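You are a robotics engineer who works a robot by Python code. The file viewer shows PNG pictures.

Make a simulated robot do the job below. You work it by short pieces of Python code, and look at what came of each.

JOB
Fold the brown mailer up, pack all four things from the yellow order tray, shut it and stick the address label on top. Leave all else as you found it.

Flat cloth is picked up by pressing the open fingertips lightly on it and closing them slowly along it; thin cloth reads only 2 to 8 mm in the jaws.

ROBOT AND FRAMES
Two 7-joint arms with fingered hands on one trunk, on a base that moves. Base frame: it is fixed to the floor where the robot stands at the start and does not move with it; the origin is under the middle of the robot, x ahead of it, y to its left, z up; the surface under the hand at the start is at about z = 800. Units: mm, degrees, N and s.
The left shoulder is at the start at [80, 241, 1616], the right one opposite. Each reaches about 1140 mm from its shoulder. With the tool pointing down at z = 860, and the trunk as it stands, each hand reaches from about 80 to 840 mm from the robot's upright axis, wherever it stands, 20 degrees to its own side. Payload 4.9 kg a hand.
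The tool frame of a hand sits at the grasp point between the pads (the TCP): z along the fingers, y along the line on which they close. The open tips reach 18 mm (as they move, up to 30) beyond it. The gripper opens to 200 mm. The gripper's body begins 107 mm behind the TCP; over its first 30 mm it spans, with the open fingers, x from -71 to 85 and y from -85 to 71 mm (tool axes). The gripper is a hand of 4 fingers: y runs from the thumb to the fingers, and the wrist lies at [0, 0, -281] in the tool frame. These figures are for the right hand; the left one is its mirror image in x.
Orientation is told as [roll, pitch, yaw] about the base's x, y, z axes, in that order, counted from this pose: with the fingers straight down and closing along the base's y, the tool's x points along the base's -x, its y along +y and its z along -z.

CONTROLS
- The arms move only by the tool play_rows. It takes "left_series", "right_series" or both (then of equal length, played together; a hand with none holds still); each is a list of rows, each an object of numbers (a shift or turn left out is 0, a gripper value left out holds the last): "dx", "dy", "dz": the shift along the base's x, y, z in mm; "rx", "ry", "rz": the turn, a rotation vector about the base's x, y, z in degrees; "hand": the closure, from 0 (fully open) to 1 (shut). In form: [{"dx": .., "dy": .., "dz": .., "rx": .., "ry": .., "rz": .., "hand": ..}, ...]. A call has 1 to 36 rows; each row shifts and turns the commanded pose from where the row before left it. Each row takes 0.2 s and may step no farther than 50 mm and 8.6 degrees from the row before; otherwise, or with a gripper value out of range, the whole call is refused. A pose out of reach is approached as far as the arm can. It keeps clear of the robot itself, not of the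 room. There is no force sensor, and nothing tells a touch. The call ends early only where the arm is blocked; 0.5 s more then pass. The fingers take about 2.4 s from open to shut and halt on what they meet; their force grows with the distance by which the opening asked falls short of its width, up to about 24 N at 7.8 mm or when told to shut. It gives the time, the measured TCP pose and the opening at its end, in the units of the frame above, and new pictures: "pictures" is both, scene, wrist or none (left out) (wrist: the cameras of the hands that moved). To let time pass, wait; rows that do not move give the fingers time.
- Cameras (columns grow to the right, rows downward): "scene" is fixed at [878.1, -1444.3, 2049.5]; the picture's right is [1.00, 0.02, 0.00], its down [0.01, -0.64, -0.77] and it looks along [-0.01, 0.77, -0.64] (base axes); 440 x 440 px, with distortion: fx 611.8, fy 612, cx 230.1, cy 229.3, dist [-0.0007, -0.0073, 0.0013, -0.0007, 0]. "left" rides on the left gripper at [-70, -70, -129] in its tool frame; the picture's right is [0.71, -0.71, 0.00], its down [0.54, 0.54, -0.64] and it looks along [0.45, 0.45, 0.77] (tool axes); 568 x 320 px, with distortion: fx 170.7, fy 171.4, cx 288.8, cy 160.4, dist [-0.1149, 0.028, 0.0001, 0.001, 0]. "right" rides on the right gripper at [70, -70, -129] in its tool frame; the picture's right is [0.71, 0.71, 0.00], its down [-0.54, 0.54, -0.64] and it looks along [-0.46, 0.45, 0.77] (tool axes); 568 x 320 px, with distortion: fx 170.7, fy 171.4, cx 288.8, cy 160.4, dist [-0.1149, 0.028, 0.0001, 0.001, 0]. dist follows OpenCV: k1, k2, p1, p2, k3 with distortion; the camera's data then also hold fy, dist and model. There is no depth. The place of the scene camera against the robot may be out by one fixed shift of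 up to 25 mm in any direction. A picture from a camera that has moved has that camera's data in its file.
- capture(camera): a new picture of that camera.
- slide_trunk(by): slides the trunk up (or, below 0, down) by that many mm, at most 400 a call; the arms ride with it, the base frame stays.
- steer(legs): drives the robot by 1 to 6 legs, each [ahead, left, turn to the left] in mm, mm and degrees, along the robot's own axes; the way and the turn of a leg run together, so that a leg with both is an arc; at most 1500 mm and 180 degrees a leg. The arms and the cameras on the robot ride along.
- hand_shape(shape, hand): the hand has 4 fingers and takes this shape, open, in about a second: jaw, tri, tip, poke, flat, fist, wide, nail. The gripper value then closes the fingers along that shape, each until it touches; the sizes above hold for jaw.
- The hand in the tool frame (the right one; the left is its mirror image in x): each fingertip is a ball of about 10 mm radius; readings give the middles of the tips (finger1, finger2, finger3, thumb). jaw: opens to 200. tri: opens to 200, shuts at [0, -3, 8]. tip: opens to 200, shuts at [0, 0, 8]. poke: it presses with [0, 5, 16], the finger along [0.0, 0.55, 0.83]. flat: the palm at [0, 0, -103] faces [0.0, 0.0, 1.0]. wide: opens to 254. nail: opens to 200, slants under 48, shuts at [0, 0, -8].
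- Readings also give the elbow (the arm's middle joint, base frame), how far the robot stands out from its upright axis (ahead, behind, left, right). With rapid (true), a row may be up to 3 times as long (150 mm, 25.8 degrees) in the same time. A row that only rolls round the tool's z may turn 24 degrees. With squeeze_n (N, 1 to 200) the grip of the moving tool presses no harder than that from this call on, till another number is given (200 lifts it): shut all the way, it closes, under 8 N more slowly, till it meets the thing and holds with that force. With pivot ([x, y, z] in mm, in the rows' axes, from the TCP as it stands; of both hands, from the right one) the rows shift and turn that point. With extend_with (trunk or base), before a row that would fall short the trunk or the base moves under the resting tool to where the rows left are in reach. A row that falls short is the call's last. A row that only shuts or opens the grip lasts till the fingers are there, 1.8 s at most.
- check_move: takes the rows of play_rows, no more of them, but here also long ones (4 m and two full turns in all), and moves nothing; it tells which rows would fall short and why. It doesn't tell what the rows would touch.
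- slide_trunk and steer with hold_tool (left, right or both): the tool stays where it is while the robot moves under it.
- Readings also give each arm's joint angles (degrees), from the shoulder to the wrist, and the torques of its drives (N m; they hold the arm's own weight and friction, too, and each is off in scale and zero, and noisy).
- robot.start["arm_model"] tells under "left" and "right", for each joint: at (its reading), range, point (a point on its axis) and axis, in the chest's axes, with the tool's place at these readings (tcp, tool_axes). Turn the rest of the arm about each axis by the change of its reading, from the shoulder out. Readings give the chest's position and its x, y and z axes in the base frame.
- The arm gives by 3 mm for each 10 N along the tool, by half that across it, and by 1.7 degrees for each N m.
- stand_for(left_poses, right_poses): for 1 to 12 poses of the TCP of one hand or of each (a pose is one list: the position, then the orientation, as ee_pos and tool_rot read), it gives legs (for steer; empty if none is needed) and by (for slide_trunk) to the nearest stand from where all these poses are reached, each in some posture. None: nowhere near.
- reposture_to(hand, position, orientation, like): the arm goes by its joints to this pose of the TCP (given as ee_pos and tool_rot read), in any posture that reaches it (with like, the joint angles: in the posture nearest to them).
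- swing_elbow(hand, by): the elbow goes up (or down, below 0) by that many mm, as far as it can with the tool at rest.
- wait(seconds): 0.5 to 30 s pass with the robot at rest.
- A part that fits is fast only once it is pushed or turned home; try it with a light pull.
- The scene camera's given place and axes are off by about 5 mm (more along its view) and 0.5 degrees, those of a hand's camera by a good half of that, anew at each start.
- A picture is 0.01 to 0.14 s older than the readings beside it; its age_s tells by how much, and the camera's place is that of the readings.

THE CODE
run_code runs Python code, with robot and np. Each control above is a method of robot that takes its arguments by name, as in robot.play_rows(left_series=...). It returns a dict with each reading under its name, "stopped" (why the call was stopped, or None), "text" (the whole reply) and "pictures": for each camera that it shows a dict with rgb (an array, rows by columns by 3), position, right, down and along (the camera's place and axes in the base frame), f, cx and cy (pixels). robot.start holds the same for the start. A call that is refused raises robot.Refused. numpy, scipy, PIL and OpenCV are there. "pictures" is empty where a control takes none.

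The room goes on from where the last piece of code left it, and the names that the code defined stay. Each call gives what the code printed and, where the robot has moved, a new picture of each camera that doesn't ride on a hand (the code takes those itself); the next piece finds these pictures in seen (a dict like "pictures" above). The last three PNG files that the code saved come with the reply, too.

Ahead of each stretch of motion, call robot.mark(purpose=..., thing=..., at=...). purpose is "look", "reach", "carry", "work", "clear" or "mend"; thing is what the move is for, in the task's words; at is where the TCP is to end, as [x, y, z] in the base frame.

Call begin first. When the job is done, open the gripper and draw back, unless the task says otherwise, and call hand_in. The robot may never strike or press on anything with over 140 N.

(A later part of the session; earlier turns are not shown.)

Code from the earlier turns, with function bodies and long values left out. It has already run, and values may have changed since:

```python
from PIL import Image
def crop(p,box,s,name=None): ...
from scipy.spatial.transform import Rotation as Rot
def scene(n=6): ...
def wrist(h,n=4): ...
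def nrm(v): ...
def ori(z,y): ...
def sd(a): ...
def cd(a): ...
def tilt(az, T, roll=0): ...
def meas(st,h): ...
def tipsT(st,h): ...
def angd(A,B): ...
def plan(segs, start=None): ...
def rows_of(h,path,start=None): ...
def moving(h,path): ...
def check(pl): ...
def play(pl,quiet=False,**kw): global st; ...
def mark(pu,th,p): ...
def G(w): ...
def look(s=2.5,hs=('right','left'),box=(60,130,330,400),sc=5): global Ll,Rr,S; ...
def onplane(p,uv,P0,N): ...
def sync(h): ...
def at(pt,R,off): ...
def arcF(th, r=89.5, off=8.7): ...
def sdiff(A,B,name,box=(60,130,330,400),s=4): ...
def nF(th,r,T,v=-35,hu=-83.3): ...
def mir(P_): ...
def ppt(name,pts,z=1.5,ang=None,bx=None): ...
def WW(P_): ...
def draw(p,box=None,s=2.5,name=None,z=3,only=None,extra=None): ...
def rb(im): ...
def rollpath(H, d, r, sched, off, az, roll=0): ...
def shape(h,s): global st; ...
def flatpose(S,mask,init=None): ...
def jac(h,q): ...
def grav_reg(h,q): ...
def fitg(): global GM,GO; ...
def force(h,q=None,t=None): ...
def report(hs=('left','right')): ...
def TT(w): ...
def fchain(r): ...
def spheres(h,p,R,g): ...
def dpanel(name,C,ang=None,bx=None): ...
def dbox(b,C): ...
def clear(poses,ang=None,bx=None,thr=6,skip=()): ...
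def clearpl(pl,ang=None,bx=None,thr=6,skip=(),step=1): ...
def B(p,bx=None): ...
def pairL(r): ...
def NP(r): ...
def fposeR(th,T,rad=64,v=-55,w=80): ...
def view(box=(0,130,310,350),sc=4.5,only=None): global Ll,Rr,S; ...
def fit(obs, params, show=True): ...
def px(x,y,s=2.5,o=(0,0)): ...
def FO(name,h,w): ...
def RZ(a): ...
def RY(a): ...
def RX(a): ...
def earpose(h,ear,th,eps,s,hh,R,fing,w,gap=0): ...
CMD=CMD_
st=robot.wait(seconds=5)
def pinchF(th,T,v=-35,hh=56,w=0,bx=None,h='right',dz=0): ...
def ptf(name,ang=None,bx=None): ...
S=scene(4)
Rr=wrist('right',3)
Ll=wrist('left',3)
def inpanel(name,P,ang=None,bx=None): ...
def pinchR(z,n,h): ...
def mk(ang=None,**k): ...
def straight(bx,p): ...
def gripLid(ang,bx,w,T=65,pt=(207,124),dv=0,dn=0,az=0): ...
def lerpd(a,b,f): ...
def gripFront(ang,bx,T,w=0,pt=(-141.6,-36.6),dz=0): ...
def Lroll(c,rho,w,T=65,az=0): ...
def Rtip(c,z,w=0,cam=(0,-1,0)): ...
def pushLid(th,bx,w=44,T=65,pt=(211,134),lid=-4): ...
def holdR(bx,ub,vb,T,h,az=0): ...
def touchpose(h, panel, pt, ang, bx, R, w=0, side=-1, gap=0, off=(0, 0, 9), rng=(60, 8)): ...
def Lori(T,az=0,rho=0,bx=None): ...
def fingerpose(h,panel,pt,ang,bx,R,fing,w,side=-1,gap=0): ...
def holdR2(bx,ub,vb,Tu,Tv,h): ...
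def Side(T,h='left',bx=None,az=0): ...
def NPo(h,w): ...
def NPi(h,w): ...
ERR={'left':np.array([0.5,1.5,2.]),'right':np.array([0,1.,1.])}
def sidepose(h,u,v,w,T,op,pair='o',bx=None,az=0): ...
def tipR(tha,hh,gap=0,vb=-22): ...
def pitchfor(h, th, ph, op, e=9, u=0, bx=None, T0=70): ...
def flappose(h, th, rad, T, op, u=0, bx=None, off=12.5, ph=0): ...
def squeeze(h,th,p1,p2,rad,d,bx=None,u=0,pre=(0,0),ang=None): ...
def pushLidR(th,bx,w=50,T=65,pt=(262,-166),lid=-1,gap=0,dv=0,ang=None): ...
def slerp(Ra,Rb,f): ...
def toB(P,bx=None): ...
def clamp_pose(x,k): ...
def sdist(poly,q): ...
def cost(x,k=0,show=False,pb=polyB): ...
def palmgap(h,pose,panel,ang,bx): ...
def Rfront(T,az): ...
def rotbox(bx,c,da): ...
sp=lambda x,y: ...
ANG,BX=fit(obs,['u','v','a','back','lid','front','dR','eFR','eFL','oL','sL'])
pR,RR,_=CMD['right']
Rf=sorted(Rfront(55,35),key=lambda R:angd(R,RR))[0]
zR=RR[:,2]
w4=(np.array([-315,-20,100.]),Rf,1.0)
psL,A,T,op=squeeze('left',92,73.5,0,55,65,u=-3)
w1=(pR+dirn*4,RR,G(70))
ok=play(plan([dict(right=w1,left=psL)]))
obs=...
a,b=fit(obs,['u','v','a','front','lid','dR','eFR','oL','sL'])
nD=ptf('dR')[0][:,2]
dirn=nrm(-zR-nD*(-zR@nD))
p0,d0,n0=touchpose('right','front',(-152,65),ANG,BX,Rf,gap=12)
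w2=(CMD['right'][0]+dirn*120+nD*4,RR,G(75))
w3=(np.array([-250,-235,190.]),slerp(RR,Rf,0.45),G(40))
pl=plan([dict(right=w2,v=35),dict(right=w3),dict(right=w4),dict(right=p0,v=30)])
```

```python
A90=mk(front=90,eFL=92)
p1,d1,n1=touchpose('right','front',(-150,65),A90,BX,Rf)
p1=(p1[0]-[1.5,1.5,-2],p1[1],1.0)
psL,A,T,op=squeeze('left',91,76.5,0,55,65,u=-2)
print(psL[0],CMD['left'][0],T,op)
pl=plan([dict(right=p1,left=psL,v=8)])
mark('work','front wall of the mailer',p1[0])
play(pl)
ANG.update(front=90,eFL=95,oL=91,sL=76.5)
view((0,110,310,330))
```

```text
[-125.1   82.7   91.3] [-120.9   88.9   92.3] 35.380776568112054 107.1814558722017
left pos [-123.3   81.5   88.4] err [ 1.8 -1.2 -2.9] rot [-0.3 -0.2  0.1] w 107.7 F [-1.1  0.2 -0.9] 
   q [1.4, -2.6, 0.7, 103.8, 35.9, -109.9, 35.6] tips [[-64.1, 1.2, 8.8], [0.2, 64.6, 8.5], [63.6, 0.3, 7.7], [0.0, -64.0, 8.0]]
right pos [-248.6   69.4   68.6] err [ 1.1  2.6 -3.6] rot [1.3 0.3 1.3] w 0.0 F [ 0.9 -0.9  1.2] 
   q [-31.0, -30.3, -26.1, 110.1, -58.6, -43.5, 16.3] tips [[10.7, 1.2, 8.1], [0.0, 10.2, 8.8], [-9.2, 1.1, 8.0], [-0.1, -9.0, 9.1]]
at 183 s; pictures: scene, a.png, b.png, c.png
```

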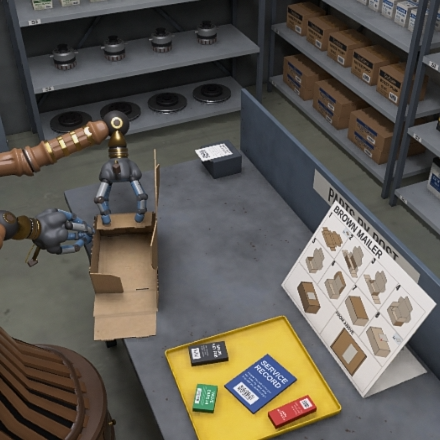

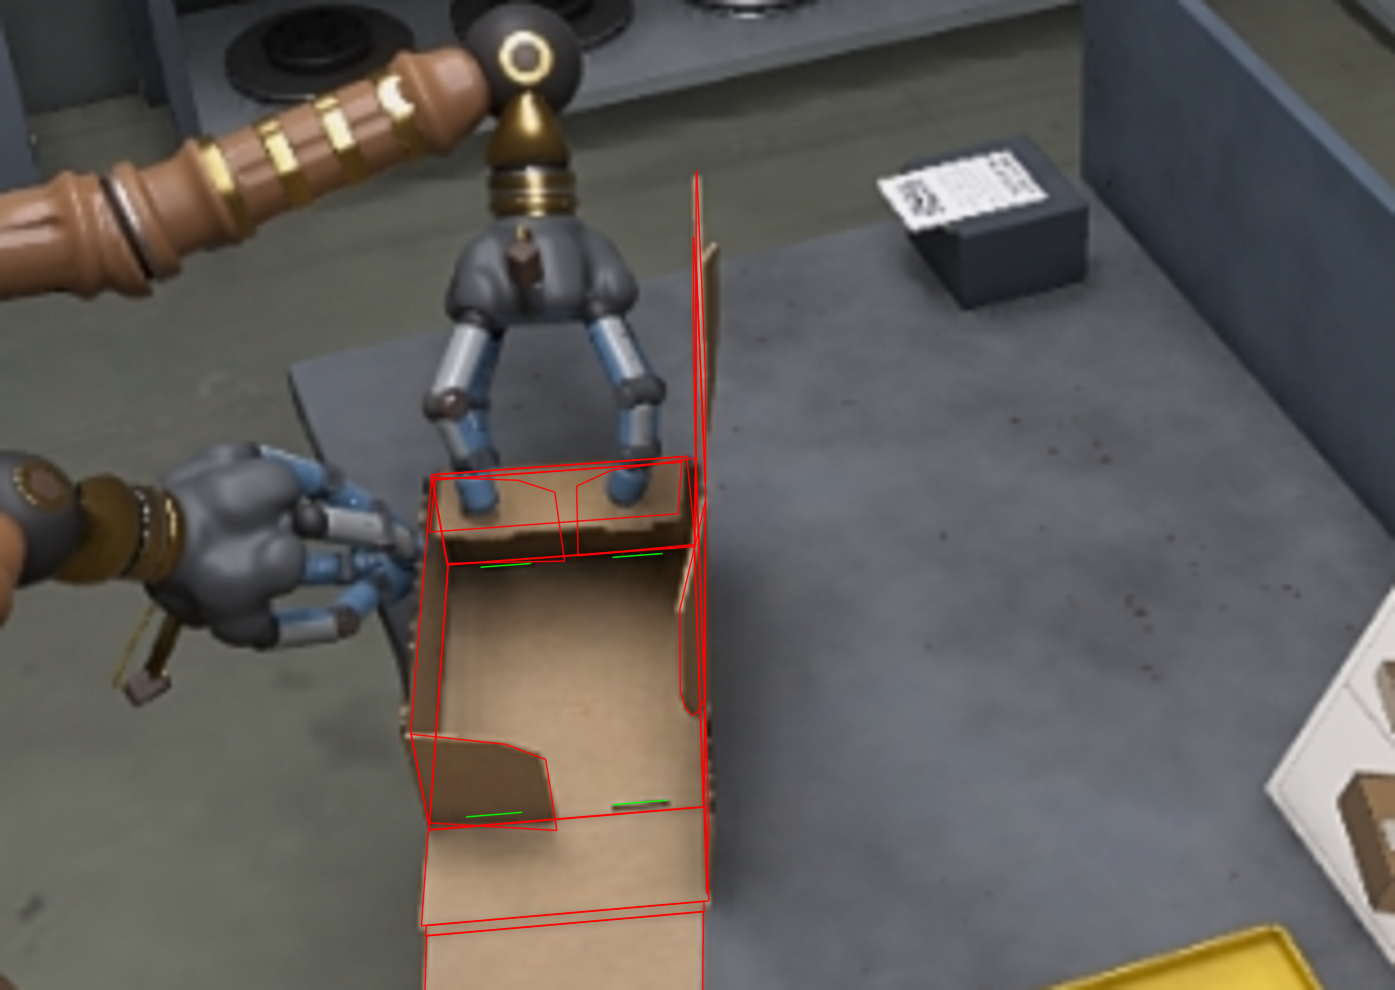

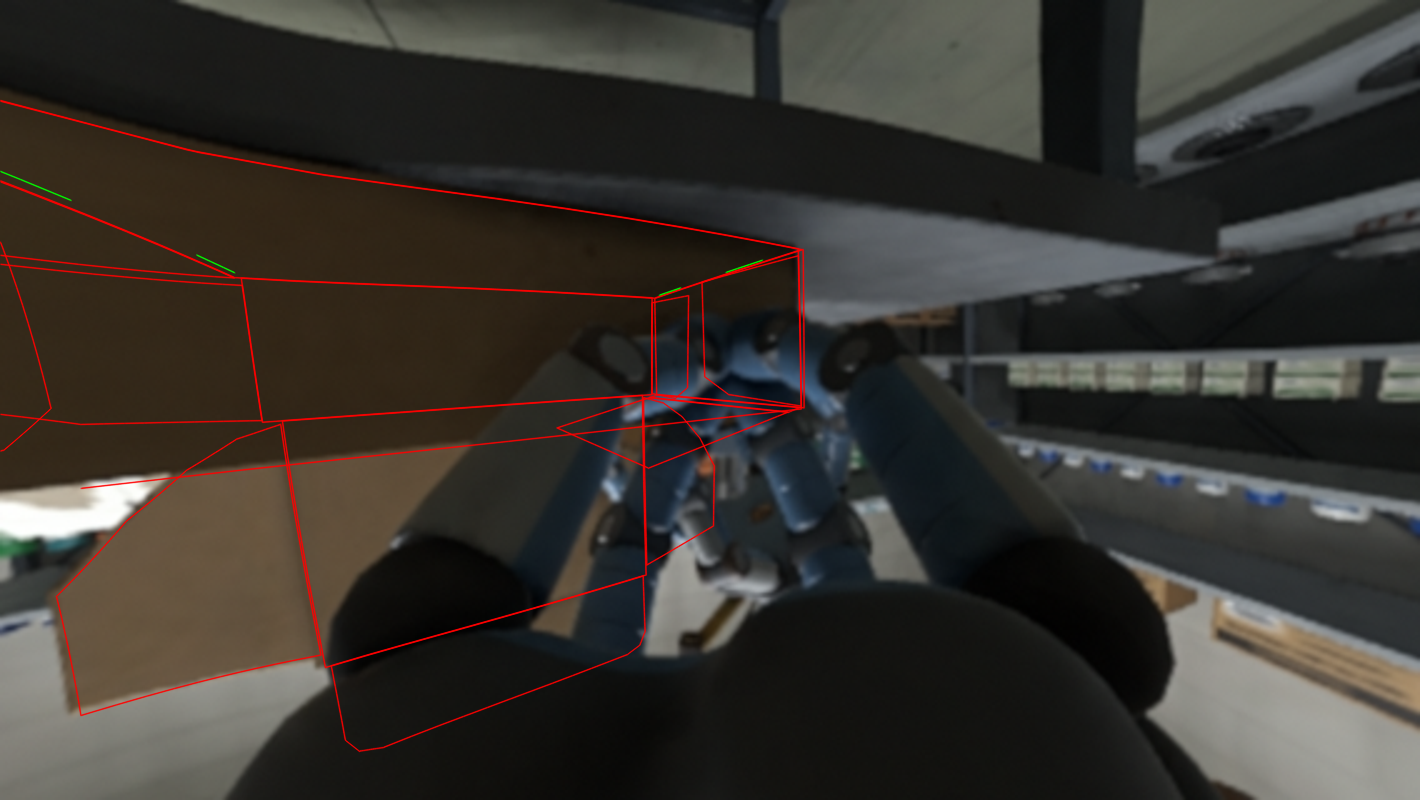

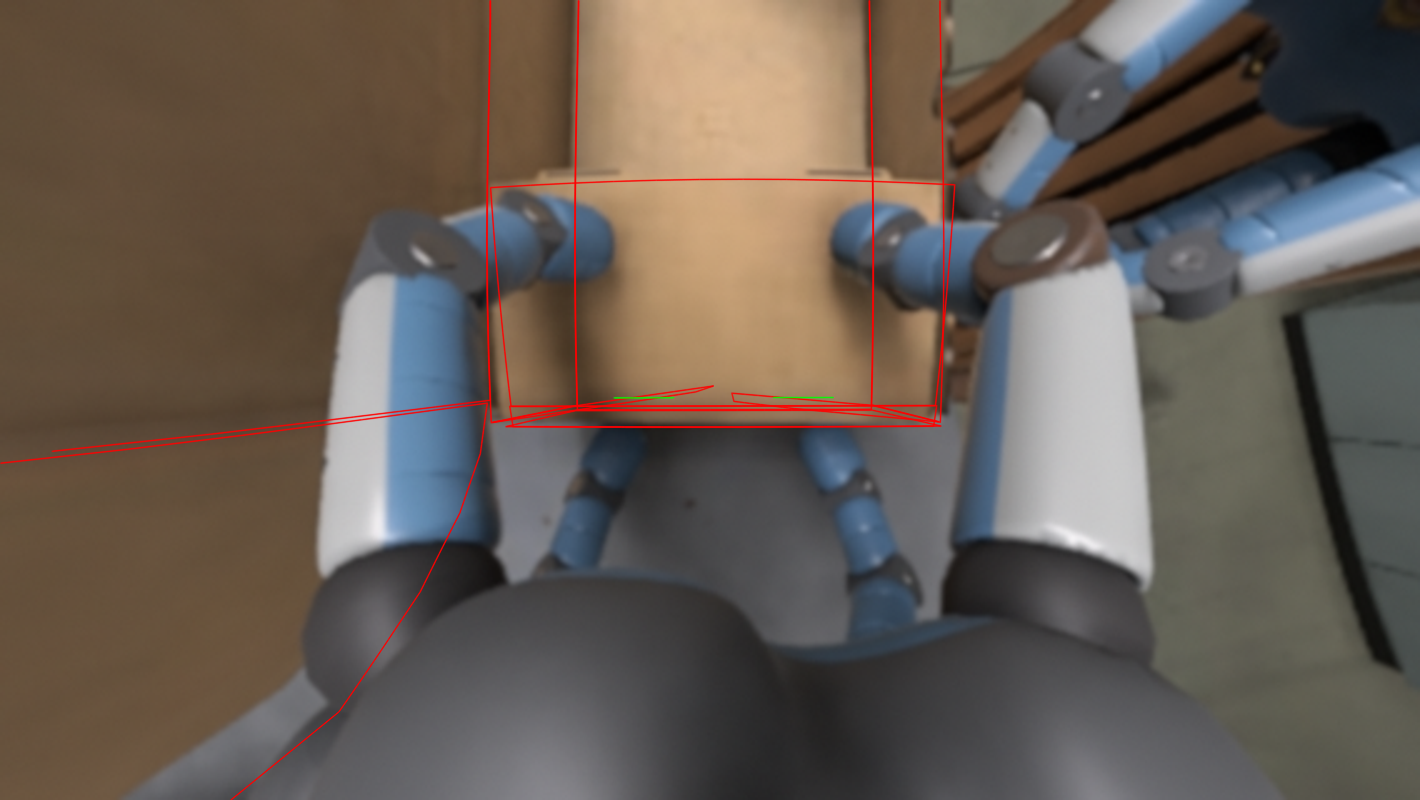

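```python
ANG.update(front=87.5)
segs=[]
for ph,rad,d in [(90,56,65),(105,55,65),(120,54,65),(135,52,64),(150,48,62),(163,45,59),(172,42,56)]:
    ps,A,T,op=squeeze('left',90.5,min(ph,90),ph-min(ph,90),rad,d,u=-1)
    print(ph,ps[0],round(T,1),round(op,1),clear({'left':ps,'right':CMD['right']},A,thr=8,skip=('oL','iL')))
    segs.append(dict(left=ps,v=10,w=6))
check(plan(segs))
```

```text
90 [-125.    79.8   85.2] 25.5 101.1 ['r:f32-front -2']
105 [-125.5   78.2   77.7] 16.2 95.4 ['r:f32-front -2']
120 [-125.4   78.3   70. ] 6.8 87.5 ['r:f32-front -2', 'LR th0-f31 23']
135 [-124.7   80.7   62.7] -1.6 76.5 ['r:f32-front -2', 'LR th0-f31 18']
150 [-123.3   85.    55.9] -7.3 62.1 ['r:f32-front -2', 'LR th0-f31 18']
163 [-121.8   89.8   52.1] -10.6 47.1 ['r:f32-front -2', 'LR th0-f32 22']
172 [-120.6   93.7   50.4] -9.1 35.8 ['l:thtip-eFL 5', 'l:f1tip-eBL 1', 'r:f32-front -2', 'LR th0-f32 27']
left 11 rows: every row is in reach
left fingertips at the last pose, as now bent (base frame): [[603.0, -5.0, 832.0], [592.0, 82.0, 847.0], [502.0, 72.0, 847.0], [513.0, -17.0, 832.0]]
at 183 s; pictures: scene
```

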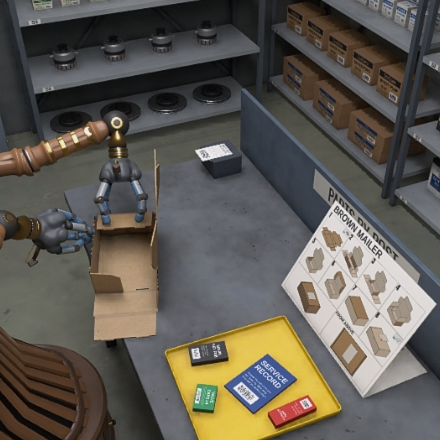

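```python
mark('work','left inner wall of the mailer',segs[3]['left'][0])
play(plan(segs[:4]))
ANG.update(oL=90.5,sL=90,iL=45,eFL=91,eBL=91)
view((0,110,310,330))
```

```text
left pos [-123.2   77.3   61.2] err [ 1.5 -3.3 -1.5] rot [-0.1 -0.3 -0.1] w 65.9 F [-0.5 -0.2 -2.7] 
   q [-10.4, -5.0, -10.1, 109.7, -2.6, -104.3, 47.6] tips [[-34.7, -1.0, 3.2], [1.2, 35.6, 4.0], [33.2, -0.2, 4.5], [0.5, -35.7, 5.2]]
right pos [-248.6   69.1   68.8] err [ 1.1  2.4 -3.4] rot [1.3 0.  1.4] w 0.0 F [ 3.   0.9 -1.3] 
   q [-30.9, -30.3, -26.1, 110.1, -58.7, -43.5, 16.4] tips [[10.7, 1.2, 8.1], [0.0, 10.2, 8.8], [-9.2, 1.1, 8.0], [-0.1, -9.0, 9.1]]
at 185 s; pictures: scene, a.png, b.png, c.png
```

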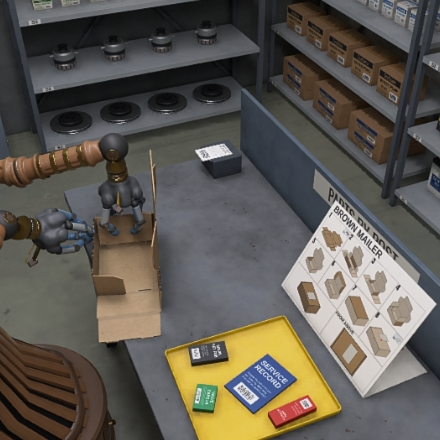

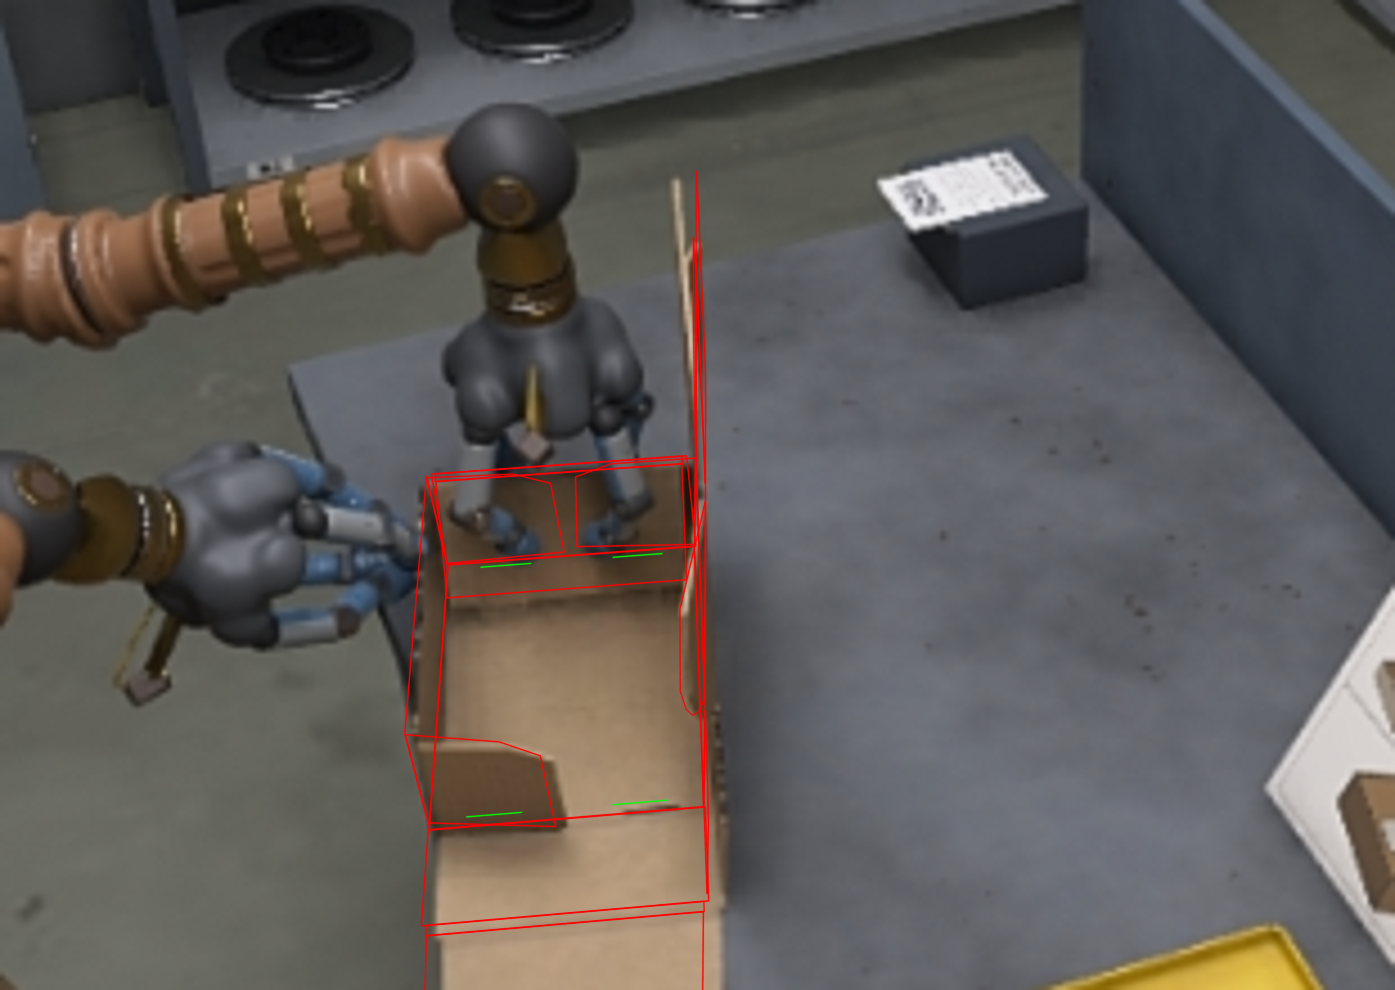

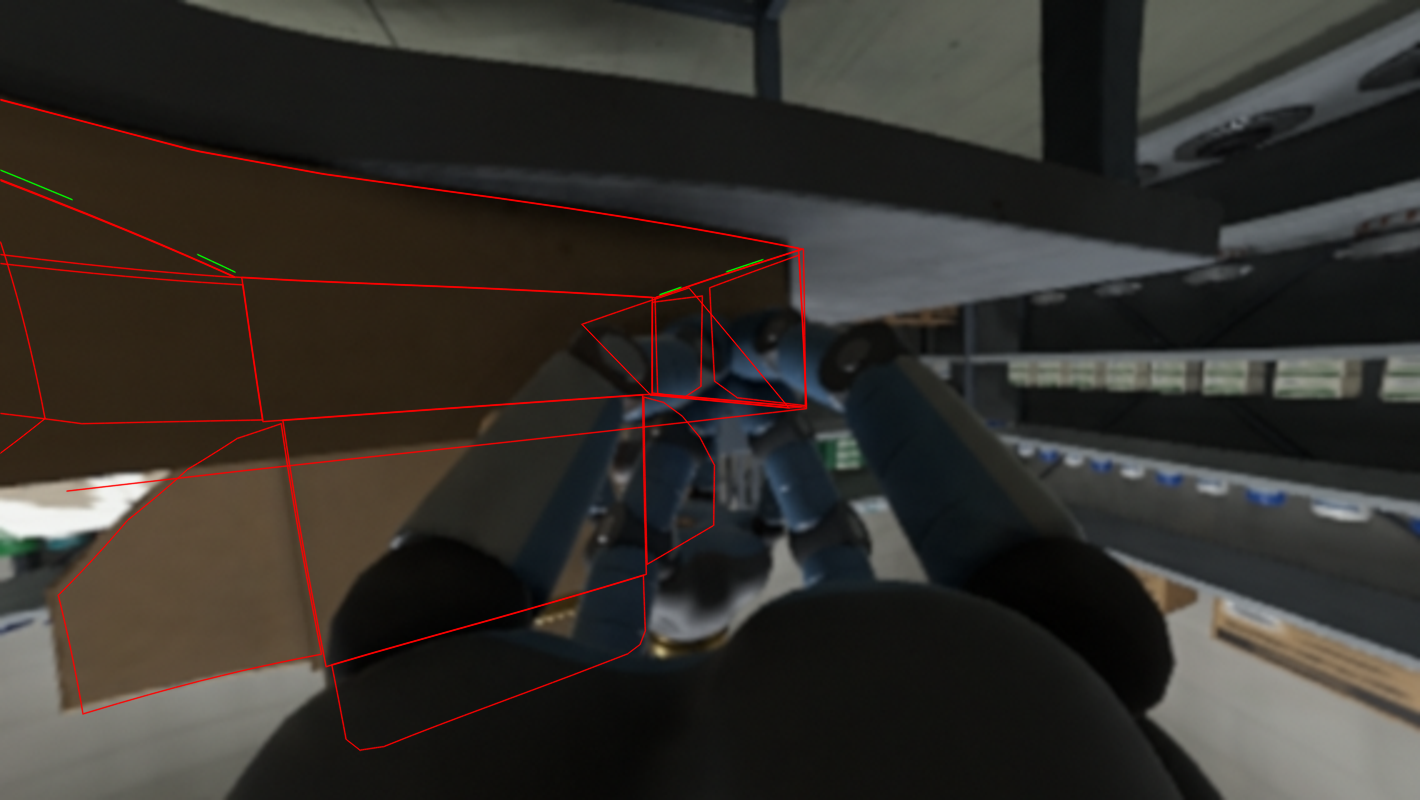

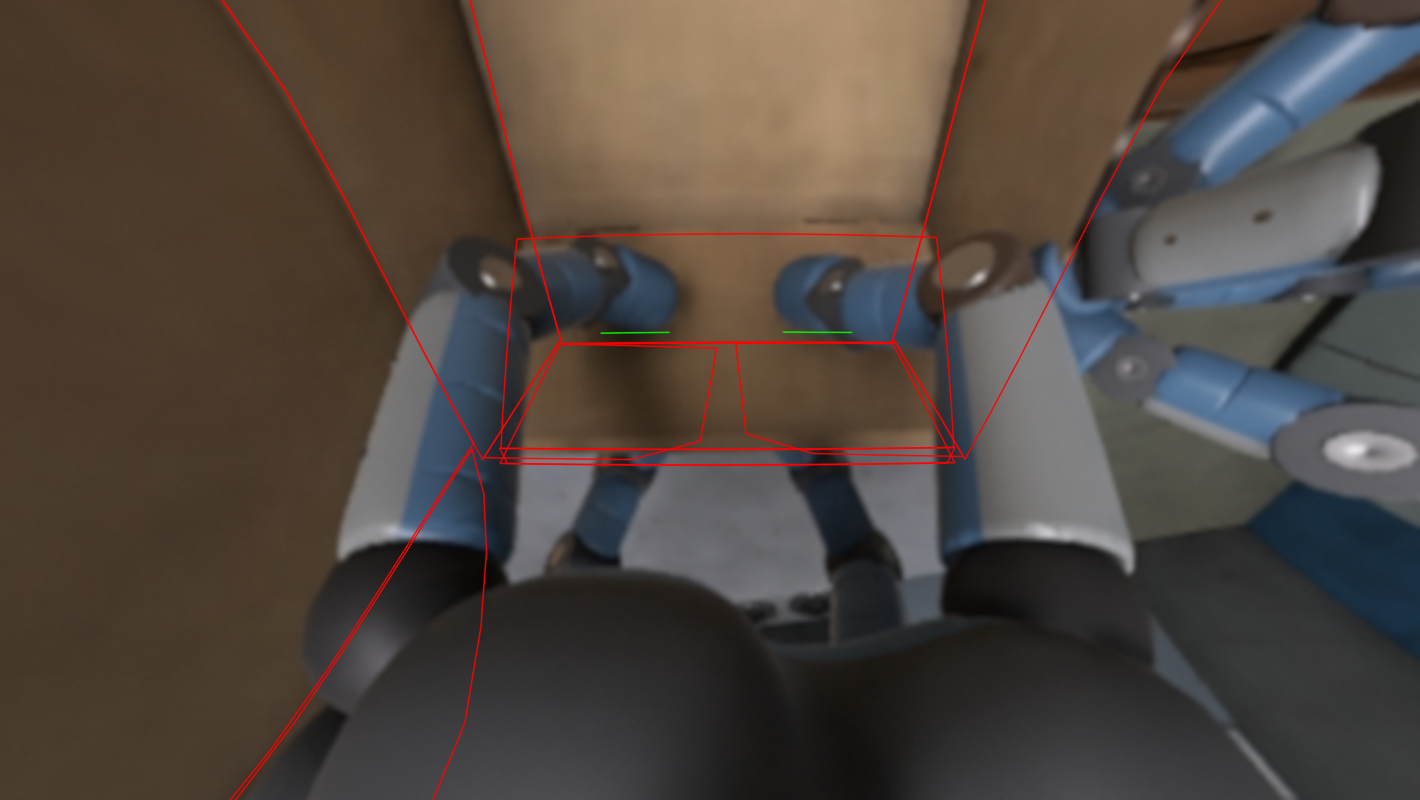

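```python
obs=[(S,'tuck',((414,97),(414,-97)),sp(676,182)),
(S,'base',(28.5,-124.5),sp(624,811)),(S,'base',(63.5,-124.5),sp(679,806)),
(S,'front',(-168.5,-128),sp(416,744)),(S,'oR',(-87,-212.5),sp(435,932)),(S,'oR',(87,-212.5),sp(724,906)),
(S,'iL',((-81,301),(81,301)),sp(560,595)),
(Rr,'front',(-86.5,128),px(791,243)),
(Ll,'base',((86,0),(86,100)),px(463,10)),(Ll,'base',((86,0),(86,100)),px(522,210)),(Ll,'base',((-86.5,0),(-86.5,100)),px(972,10)),(Ll,'base',((-86.5,0),(-86.5,100)),px(924,205)),
(Ll,'iL',((-81,301),(81,301)),px(720,224)),(Ll,'sL',((-80,212.5),(80,212.5)),px(720,450)),(Ll,'sL',((-80,221),(80,221)),px(720,435))]
a,b=fit(obs,['u','v','a','front','lid','oL','iL'])
print([toB(t,b) for t in tipsT(st,'left')])
```

```text
{'u': np.float64(-155.2), 'v': np.float64(-30.0), 'a': np.float64(-15.7), 'front': np.float64(87.8), 'lid': np.float64(3.5), 'oL': np.float64(92.0), 'iL': np.float64(48.8)} res [-0.   0.3  0.1  0.2  0.4  0.   0.1  0.9 -0.2 -0.1 -0.2 -0.1 -0.1  1.  -0.2  0.  -0.2 -0.  -0.7 -1.2 -0.  -0.1  0.   0.8  0.   0.5 -0.4]
[array([24.8, 86.1, 57.4]), array([ 26.9, 137.4,  58. ]), array([-21.1, 136.2,  57.2]), array([-24.6,  88.1,  55.2])]
at 185 s; pictures: none, as the robot has not moved
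```

```python
ANG.update(a); BX.update(b)
segs=[]
for ph,rad,d in [(152,50,61),(165,47,58),(175,45,55)]:
    ps,A,T,op=squeeze('left',90.5,90,ph-90,rad,d,u=0)
    print(ph,toB(ps[0]),round(T,1),round(op,1))
    segs.append(dict(left=ps,v=6,w=6,n=2))
Rfin=Side(-10,'left'); pf=at(B([0,126.5,41])+ERR['left'],Rfin,[0,0,4])
segs.append(dict(left=(pf,Rfin,1.0),n=3))
pl=plan(segs); check(pl)
mark('work','left inner wall of the mailer',pf)
play(pl)
print(st['text'][:600])
ANG.update(oL=90,sL=90,iL=88,eFL=90,eBL=90)
view((0,110,310,330))
```

```text
152 [  0.1 114.9  56.6] -9.9 59.9
165 [  0.1 119.9  53.1] -13.3 45.1
175 [  0.1 124.   51.8] -14.0 33.1
left 9 rows: every row is in reach
left fingertips at the last pose, as now bent (base frame): [[584.0, 8.0, 834.0], [576.0, 62.0, 843.0], [522.0, 54.0, 843.0], [528.0, -1.0, 833.0]]
left pos [-119.8   91.    46.4] err [ 0.9 -1.6 -0.5] rot [-0.2 -0.4 -0.4] w 54.1 F [-0.7  2.5 -5.9] 
   q [-12.4, -4.9, -11.8, 106.8, -11.2, -102.8, 51.0] tips [[-28.2, -2.1, 3.7], [2.6, 27.8, 4.3], [27.1, 0.5, 4.3], [-0.5, -30.1, 5.4]]
right pos [-248.7   69.    68.8] err [ 1.1  2.2 -3.4] rot [1.3 0.  1.4] w 0.0 F [ 1.1 -0.2 -0.2] 
   q [-30.9, -30.3, -26.1, 110.0, -58.7, -43.5, 16.4] tips [[10.7, 1.2, 8.1], [0.0, 10.2, 8.8], [-9.2, 1.1, 8.0], [-0.1, -9.0, 9.1]]
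t: 187.4
left_ee_pos: [553.4, 30.3, 846.4]
left_tool_rot: [7.4, 6.7, -36.3]
left_gripper_width: 54.1
left_shape: jaw
left_fingertips: [[-28.2, -2.1, 3.7], [2.6, 27.8, 4.3], [27.1, 0.5, 4.3], [-0.5, -30.1, 5.4]]
left_joint angles: [-12.4, -4.9, -11.8, 106.8, -11.2, -102.8, 51.0]
left_joint torques: [0.64, 10.48, 0.26, 9.55, -0.83, -0.27, 0.02]
left_elbow: [145.6, -15.6, 1080.0]
right_ee_pos: [445.0, -42.9, 868.8]
right_tool_rot: [46.4, -34.5, -18.8]
right_gripper_width: 0.0
right_shape: jaw
right_fingertips: [[10.7, 1.2, 8.1], [0.0, 10.2, 8.8], [-9.2, 1.1, 8.0], [-0.1, -9.0, 9.1]]
right_joint a
at 187 s; pictures: scene, a.png, b.png, c.png
```

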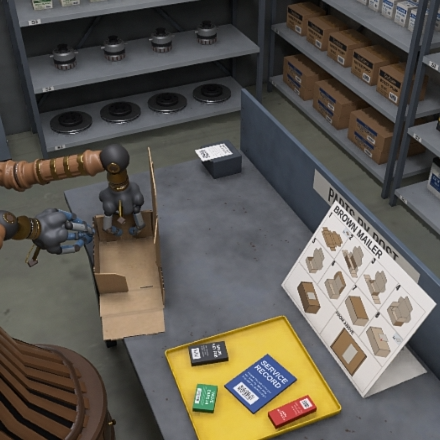

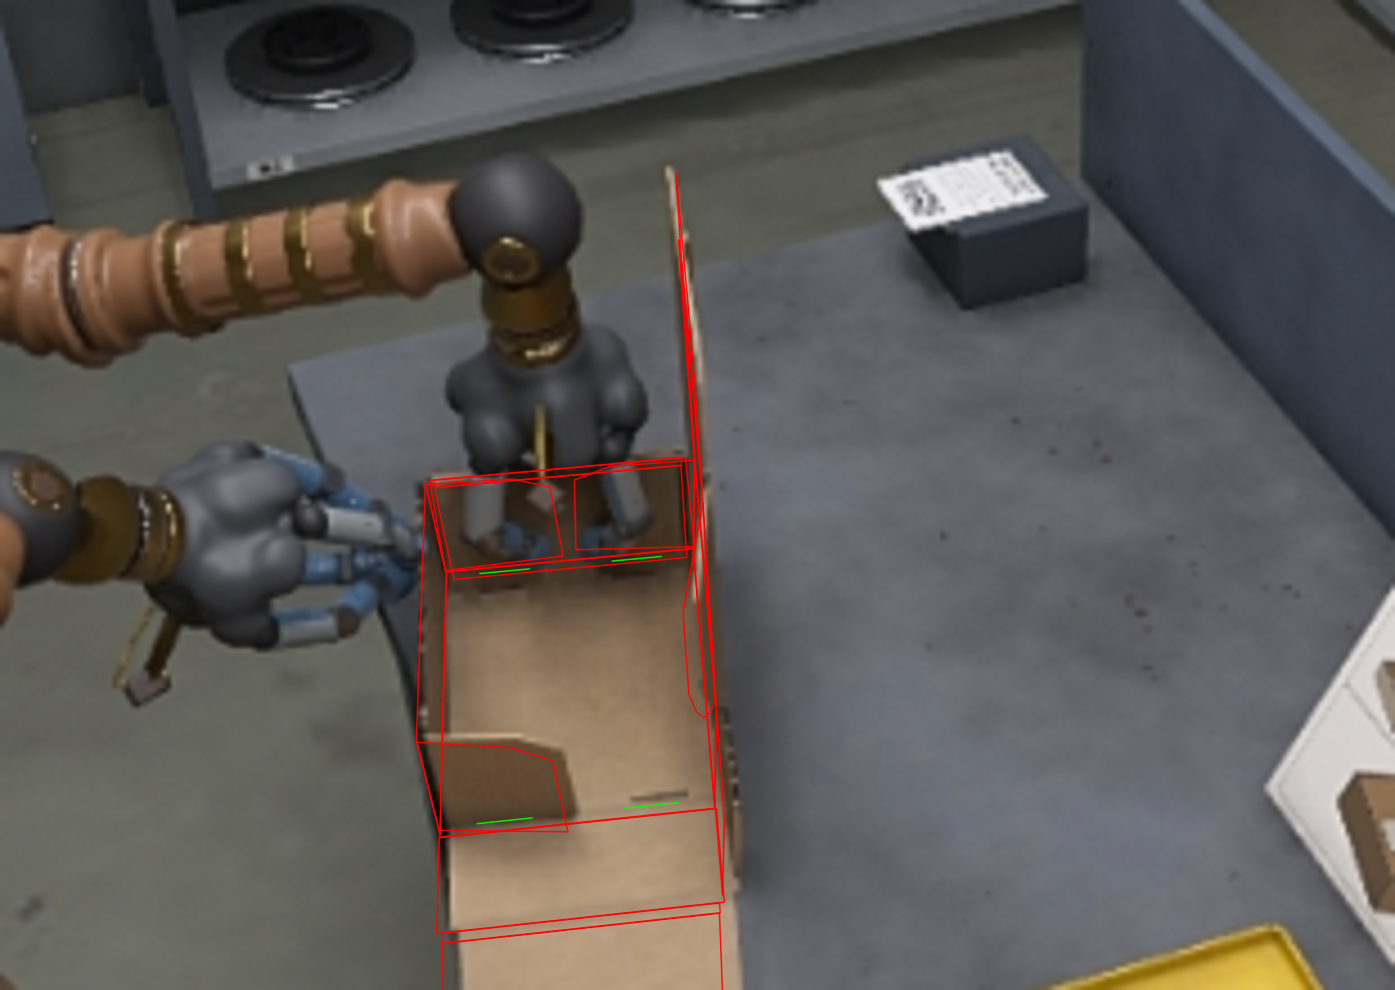

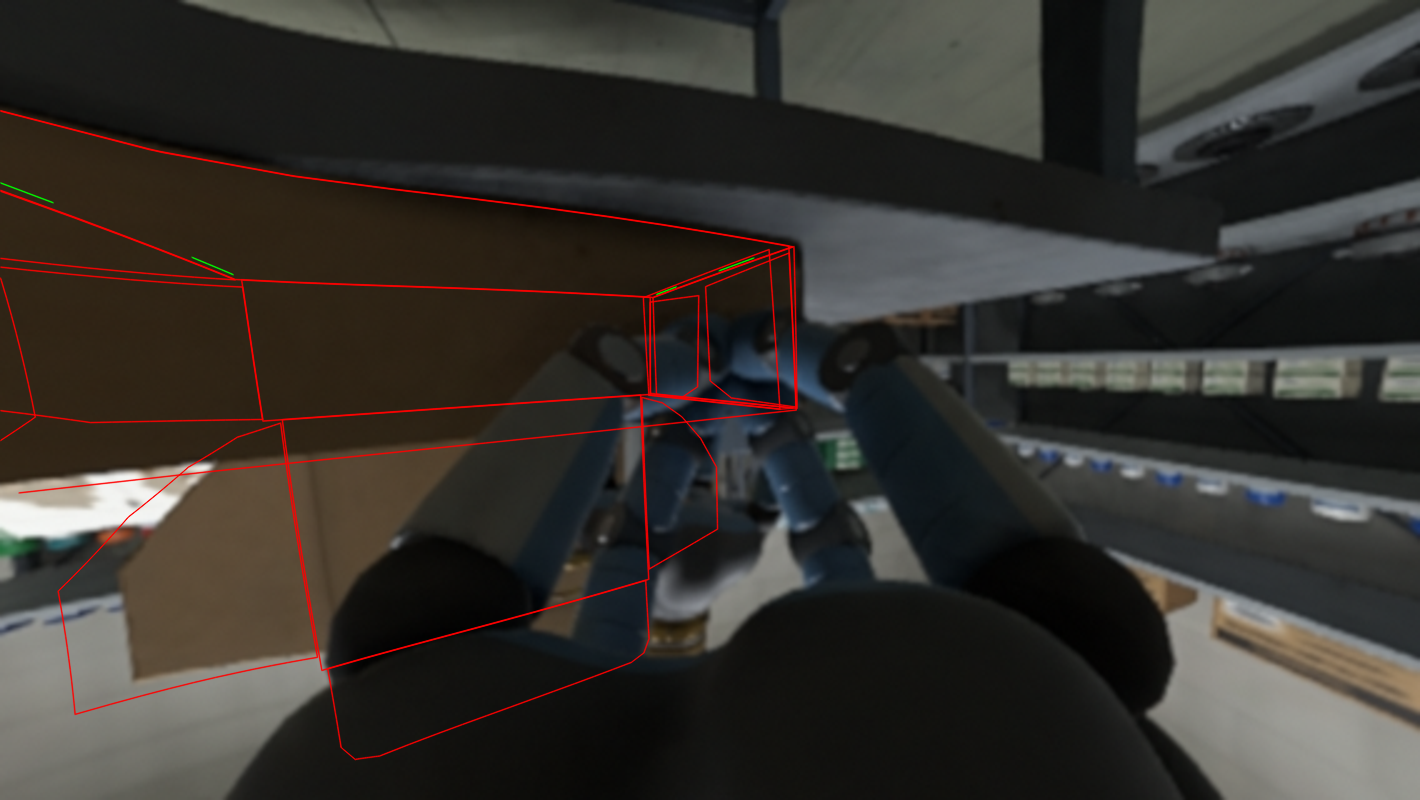

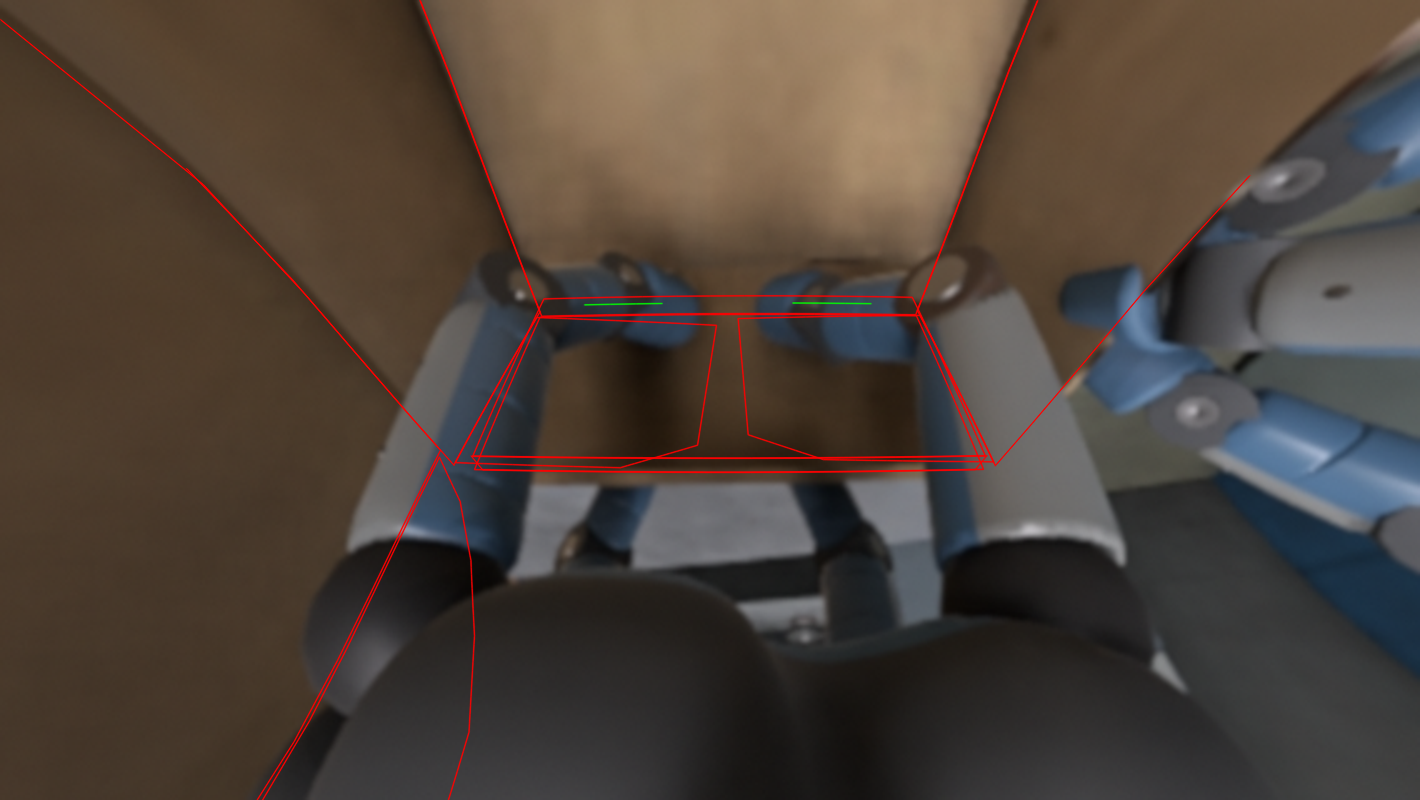

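```python
print(st['text'][600:])
Ll=wrist('left',8); S=scene(8)
im=crop(Ll,(180,70,400,220),6); im=np.array(im).astype(float); im=np.clip((im/255)**0.6*255*1.1,0,255).astype(np.uint8); Image.fromarray(im).save('a.png')
im=crop(S,(80,195,175,260),14); im=np.array(im).astype(float); im=np.clip((im/255)**0.7*255*1.1,0,255).astype(np.uint8); Image.fromarray(im).save('b.png')
```

```text
ngles: [-30.9, -30.3, -26.1, 110.0, -58.7, -43.5, 16.4]
right_joint torques: [-1.96, 1.39, -1.57, 13.77, -1.5, 0.71, 0.11]
right_elbow: [212.5, -596.5, 1123.5]
left joints allow a turn about the tool's z of: [220.0, -120.0]
trunk travel left (down, up): [-544.0, 296.0]
robot x, y, heading: [167.0, -261.1, 24.0]
stands out: [549.0, 300.0, 334.0, 404.0]
chest position: [167.7, -262.7, 1526.0]
chest axes: [[0.9132, 0.4074, -0.0008], [-0.4074, 0.9132, 0.0002], [0.0008, 0.0001, 1.0]]
at 187 s; pictures: a.png, b.png
```

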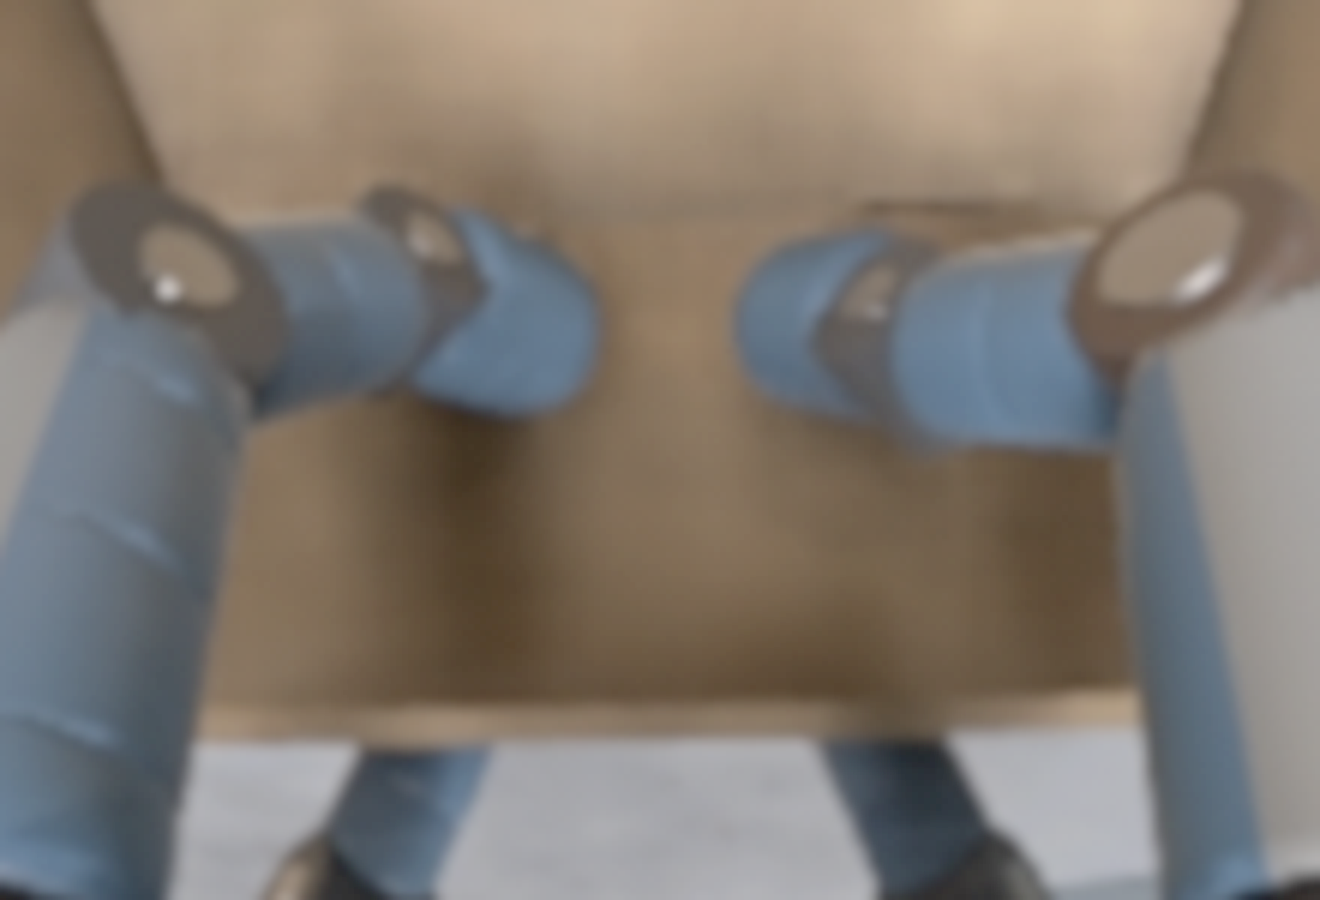

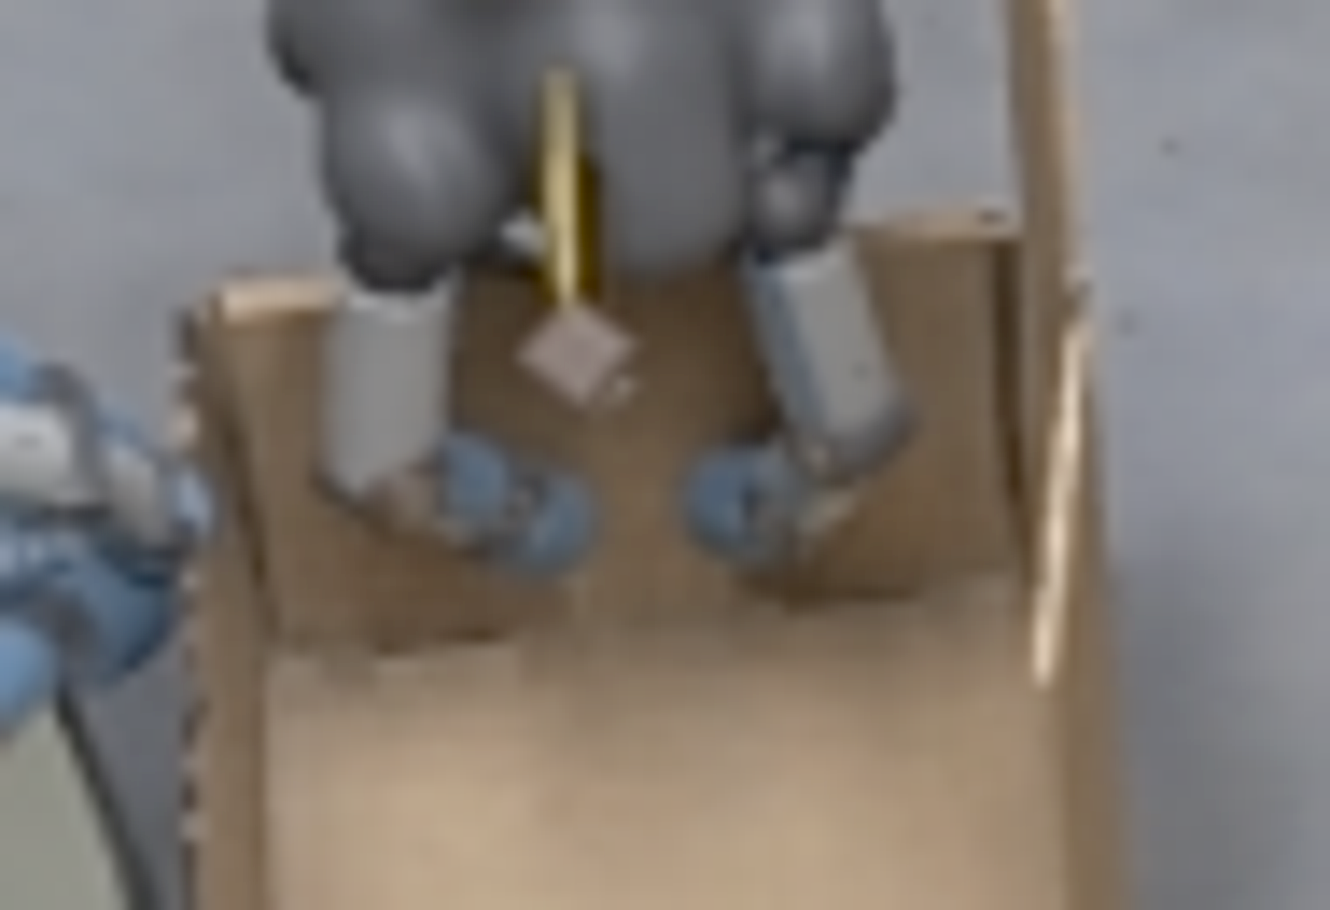

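```python
pa=lambda x,y: px(x,y,6,(180,70)); pb=lambda x,y: px(x,y,14,(80,195))
obs=[(S,'base',(28.5,-124.5),sp(631,799)),(S,'base',(63.5,-124.5),sp(688,793)),
(S,'front',(-168.5,-128),sp(424,737)),(S,'oR',(-87,-212.5),sp(453,927)),(S,'oR',(87,-212.5),sp(740,891)),
(S,'iL',((-81,304),(81,304)),pb(445,645)),(S,'iL',((-81,304),(81,304)),pb(850,602)),
(S,'sL',((-80,221),(80,221)),pb(280,305)),(S,'sL',((-80,221),(80,221)),pb(930,234)),
(Rr,'front',(-86.5,128),px(798,242)),
(Ll,'base',((86,0),(86,100)),px(417,10)),(Ll,'base',((86,0),(86,100)),px(512,245)),(Ll,'base',((-86.5,0),(-86.5,100)),px(1033,10)),(Ll,'base',((-86.5,0),(-86.5,100)),px(945,240)),
(Ll,'iL',((-81,304),(81,304)),pa(930,210)),(Ll,'sL',((-80,212.5),(80,212.5)),pa(660,738)),(Ll,'sL',((-80,221),(80,221)),pa(660,706))]
a,b=fit(obs,['u','v','a','front','oL','sL','iL'])
print([toB(t,b) for t in tipsT(st,'left')])
for k,pt in (('oL',(0,212.5)),('sL',(0,221)),('iL',(0,301)),('iL',(0,304))): print(k,toB(ppt(k,[pt],1.5,a,b)[0],b))
```

```text
{'u': np.float64(-151.5), 'v': np.float64(-24.2), 'a': np.float64(-13.7), 'front': np.float64(86.6), 'oL': np.float64(89.5), 'sL': np.float64(92.2), 'iL': np.float64(70.5)} res [-0.4 -0.1 -0.2 -0.1  0.2  0.1  0.5 -0.1 -0.   0.2  0.2  0.2  0.8  0.1  0.3  0.2  0.5 -0.2 -0.1  0.3 -1.  -0.6  0.4  1.2 -1.5  0.4 -0.1  0.1 -0. ]
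[array([21.2, 98.1, 39.2]), array([ 22.3, 140.5,  46. ]), array([-14.4, 140.1,  45.4]), array([-18.1,  99.9,  37.2])]
oL [ -0.  131.7  83. ]
sL [ -0.  123.2  82.7]
iL [ 0.  98.7  6.6]
iL [ 0.  97.8  3.7]
at 187 s; pictures: none, as the robot has not moved
```

```python
ANG.update(a); BX.update(b)
pL,RL,_=CMD['left']
co=(tipsT(st,'left')[1]+tipsT(st,'left')[2])/2
ub=RZ(BX['a'])@np.array([1,0,0.])
dR_=Rot.from_rotvec(np.radians(-6)*ub).as_matrix()
Rn=dR_@RL; pn=co+dR_@(pL-co)+[0,0,1.0]
print(toB(pL),toB(pn),RZ(-BX['a'])@RL[:,2],RZ(-BX['a'])@Rn[:,2])
pl=plan([dict(left=(pn,Rn,1.0),n=4),dict(left=(pn,Rn,1.0),n=2)])
mark('work','left inner wall of the mailer',pn)
play(pl,squeeze_n=200)
print(st['text'][-300:])
print([toB(t) for t in tipsT(st,'left')])
view((0,110,310,330))
```

```text
[  2.3 120.7  46.9] [  2.3 121.   50. ] [ 0.   0.2 -1. ] [ 0.   0.1 -1. ]
left pos [-120.6   91.3   47.9] err [-0.  -1.5 -2.1] rot [ 0.  -0.6 -0.3] w 49.9 F [-0.7 -0.2  0.6] 
   q [-10.4, -5.6, -9.9, 108.1, -5.2, -102.2, 48.6] tips [[-20.0, -0.6, 1.3], [0.7, 18.7, 0.9], [18.0, 0.0, -0.3], [0.8, -21.9, 0.8]]
right pos [-248.3   69.1   68.8] err [ 1.4  2.4 -3.4] rot [1.3 0.  1.4] w 0.0 F [-0.7 -0.2  0.8] 
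   q [-30.9, -30.3, -26.1, 110.1, -58.7, -43.5, 16.3] tips [[10.7, 1.2, 8.1], [0.0, 10.2, 8.8], [-9.2, 1.1, 8.0], [-0.1, -9.0, 9.1]]
turn about the tool's z of: [220.0, -120.0]
trunk travel left (down, up): [-544.0, 296.0]
robot x, y, heading: [167.0, -261.1, 24.0]
stands out: [546.0, 300.0, 332.0, 404.0]
chest position: [168.1, -262.7, 1526.2]
chest axes: [[0.9132, 0.4075, -0.0012], [-0.4075, 0.9132, 0.0], [0.0011, 0.0005, 1.0]]
[array([ 15.8, 104.6,  45.7]), array([ 15.9, 132.8,  48.2]), array([ -9.6, 132.7,  49. ]), array([-13.9, 105.4,  45.8])]
at 189 s; pictures: scene, a.png, b.png, c.png
```

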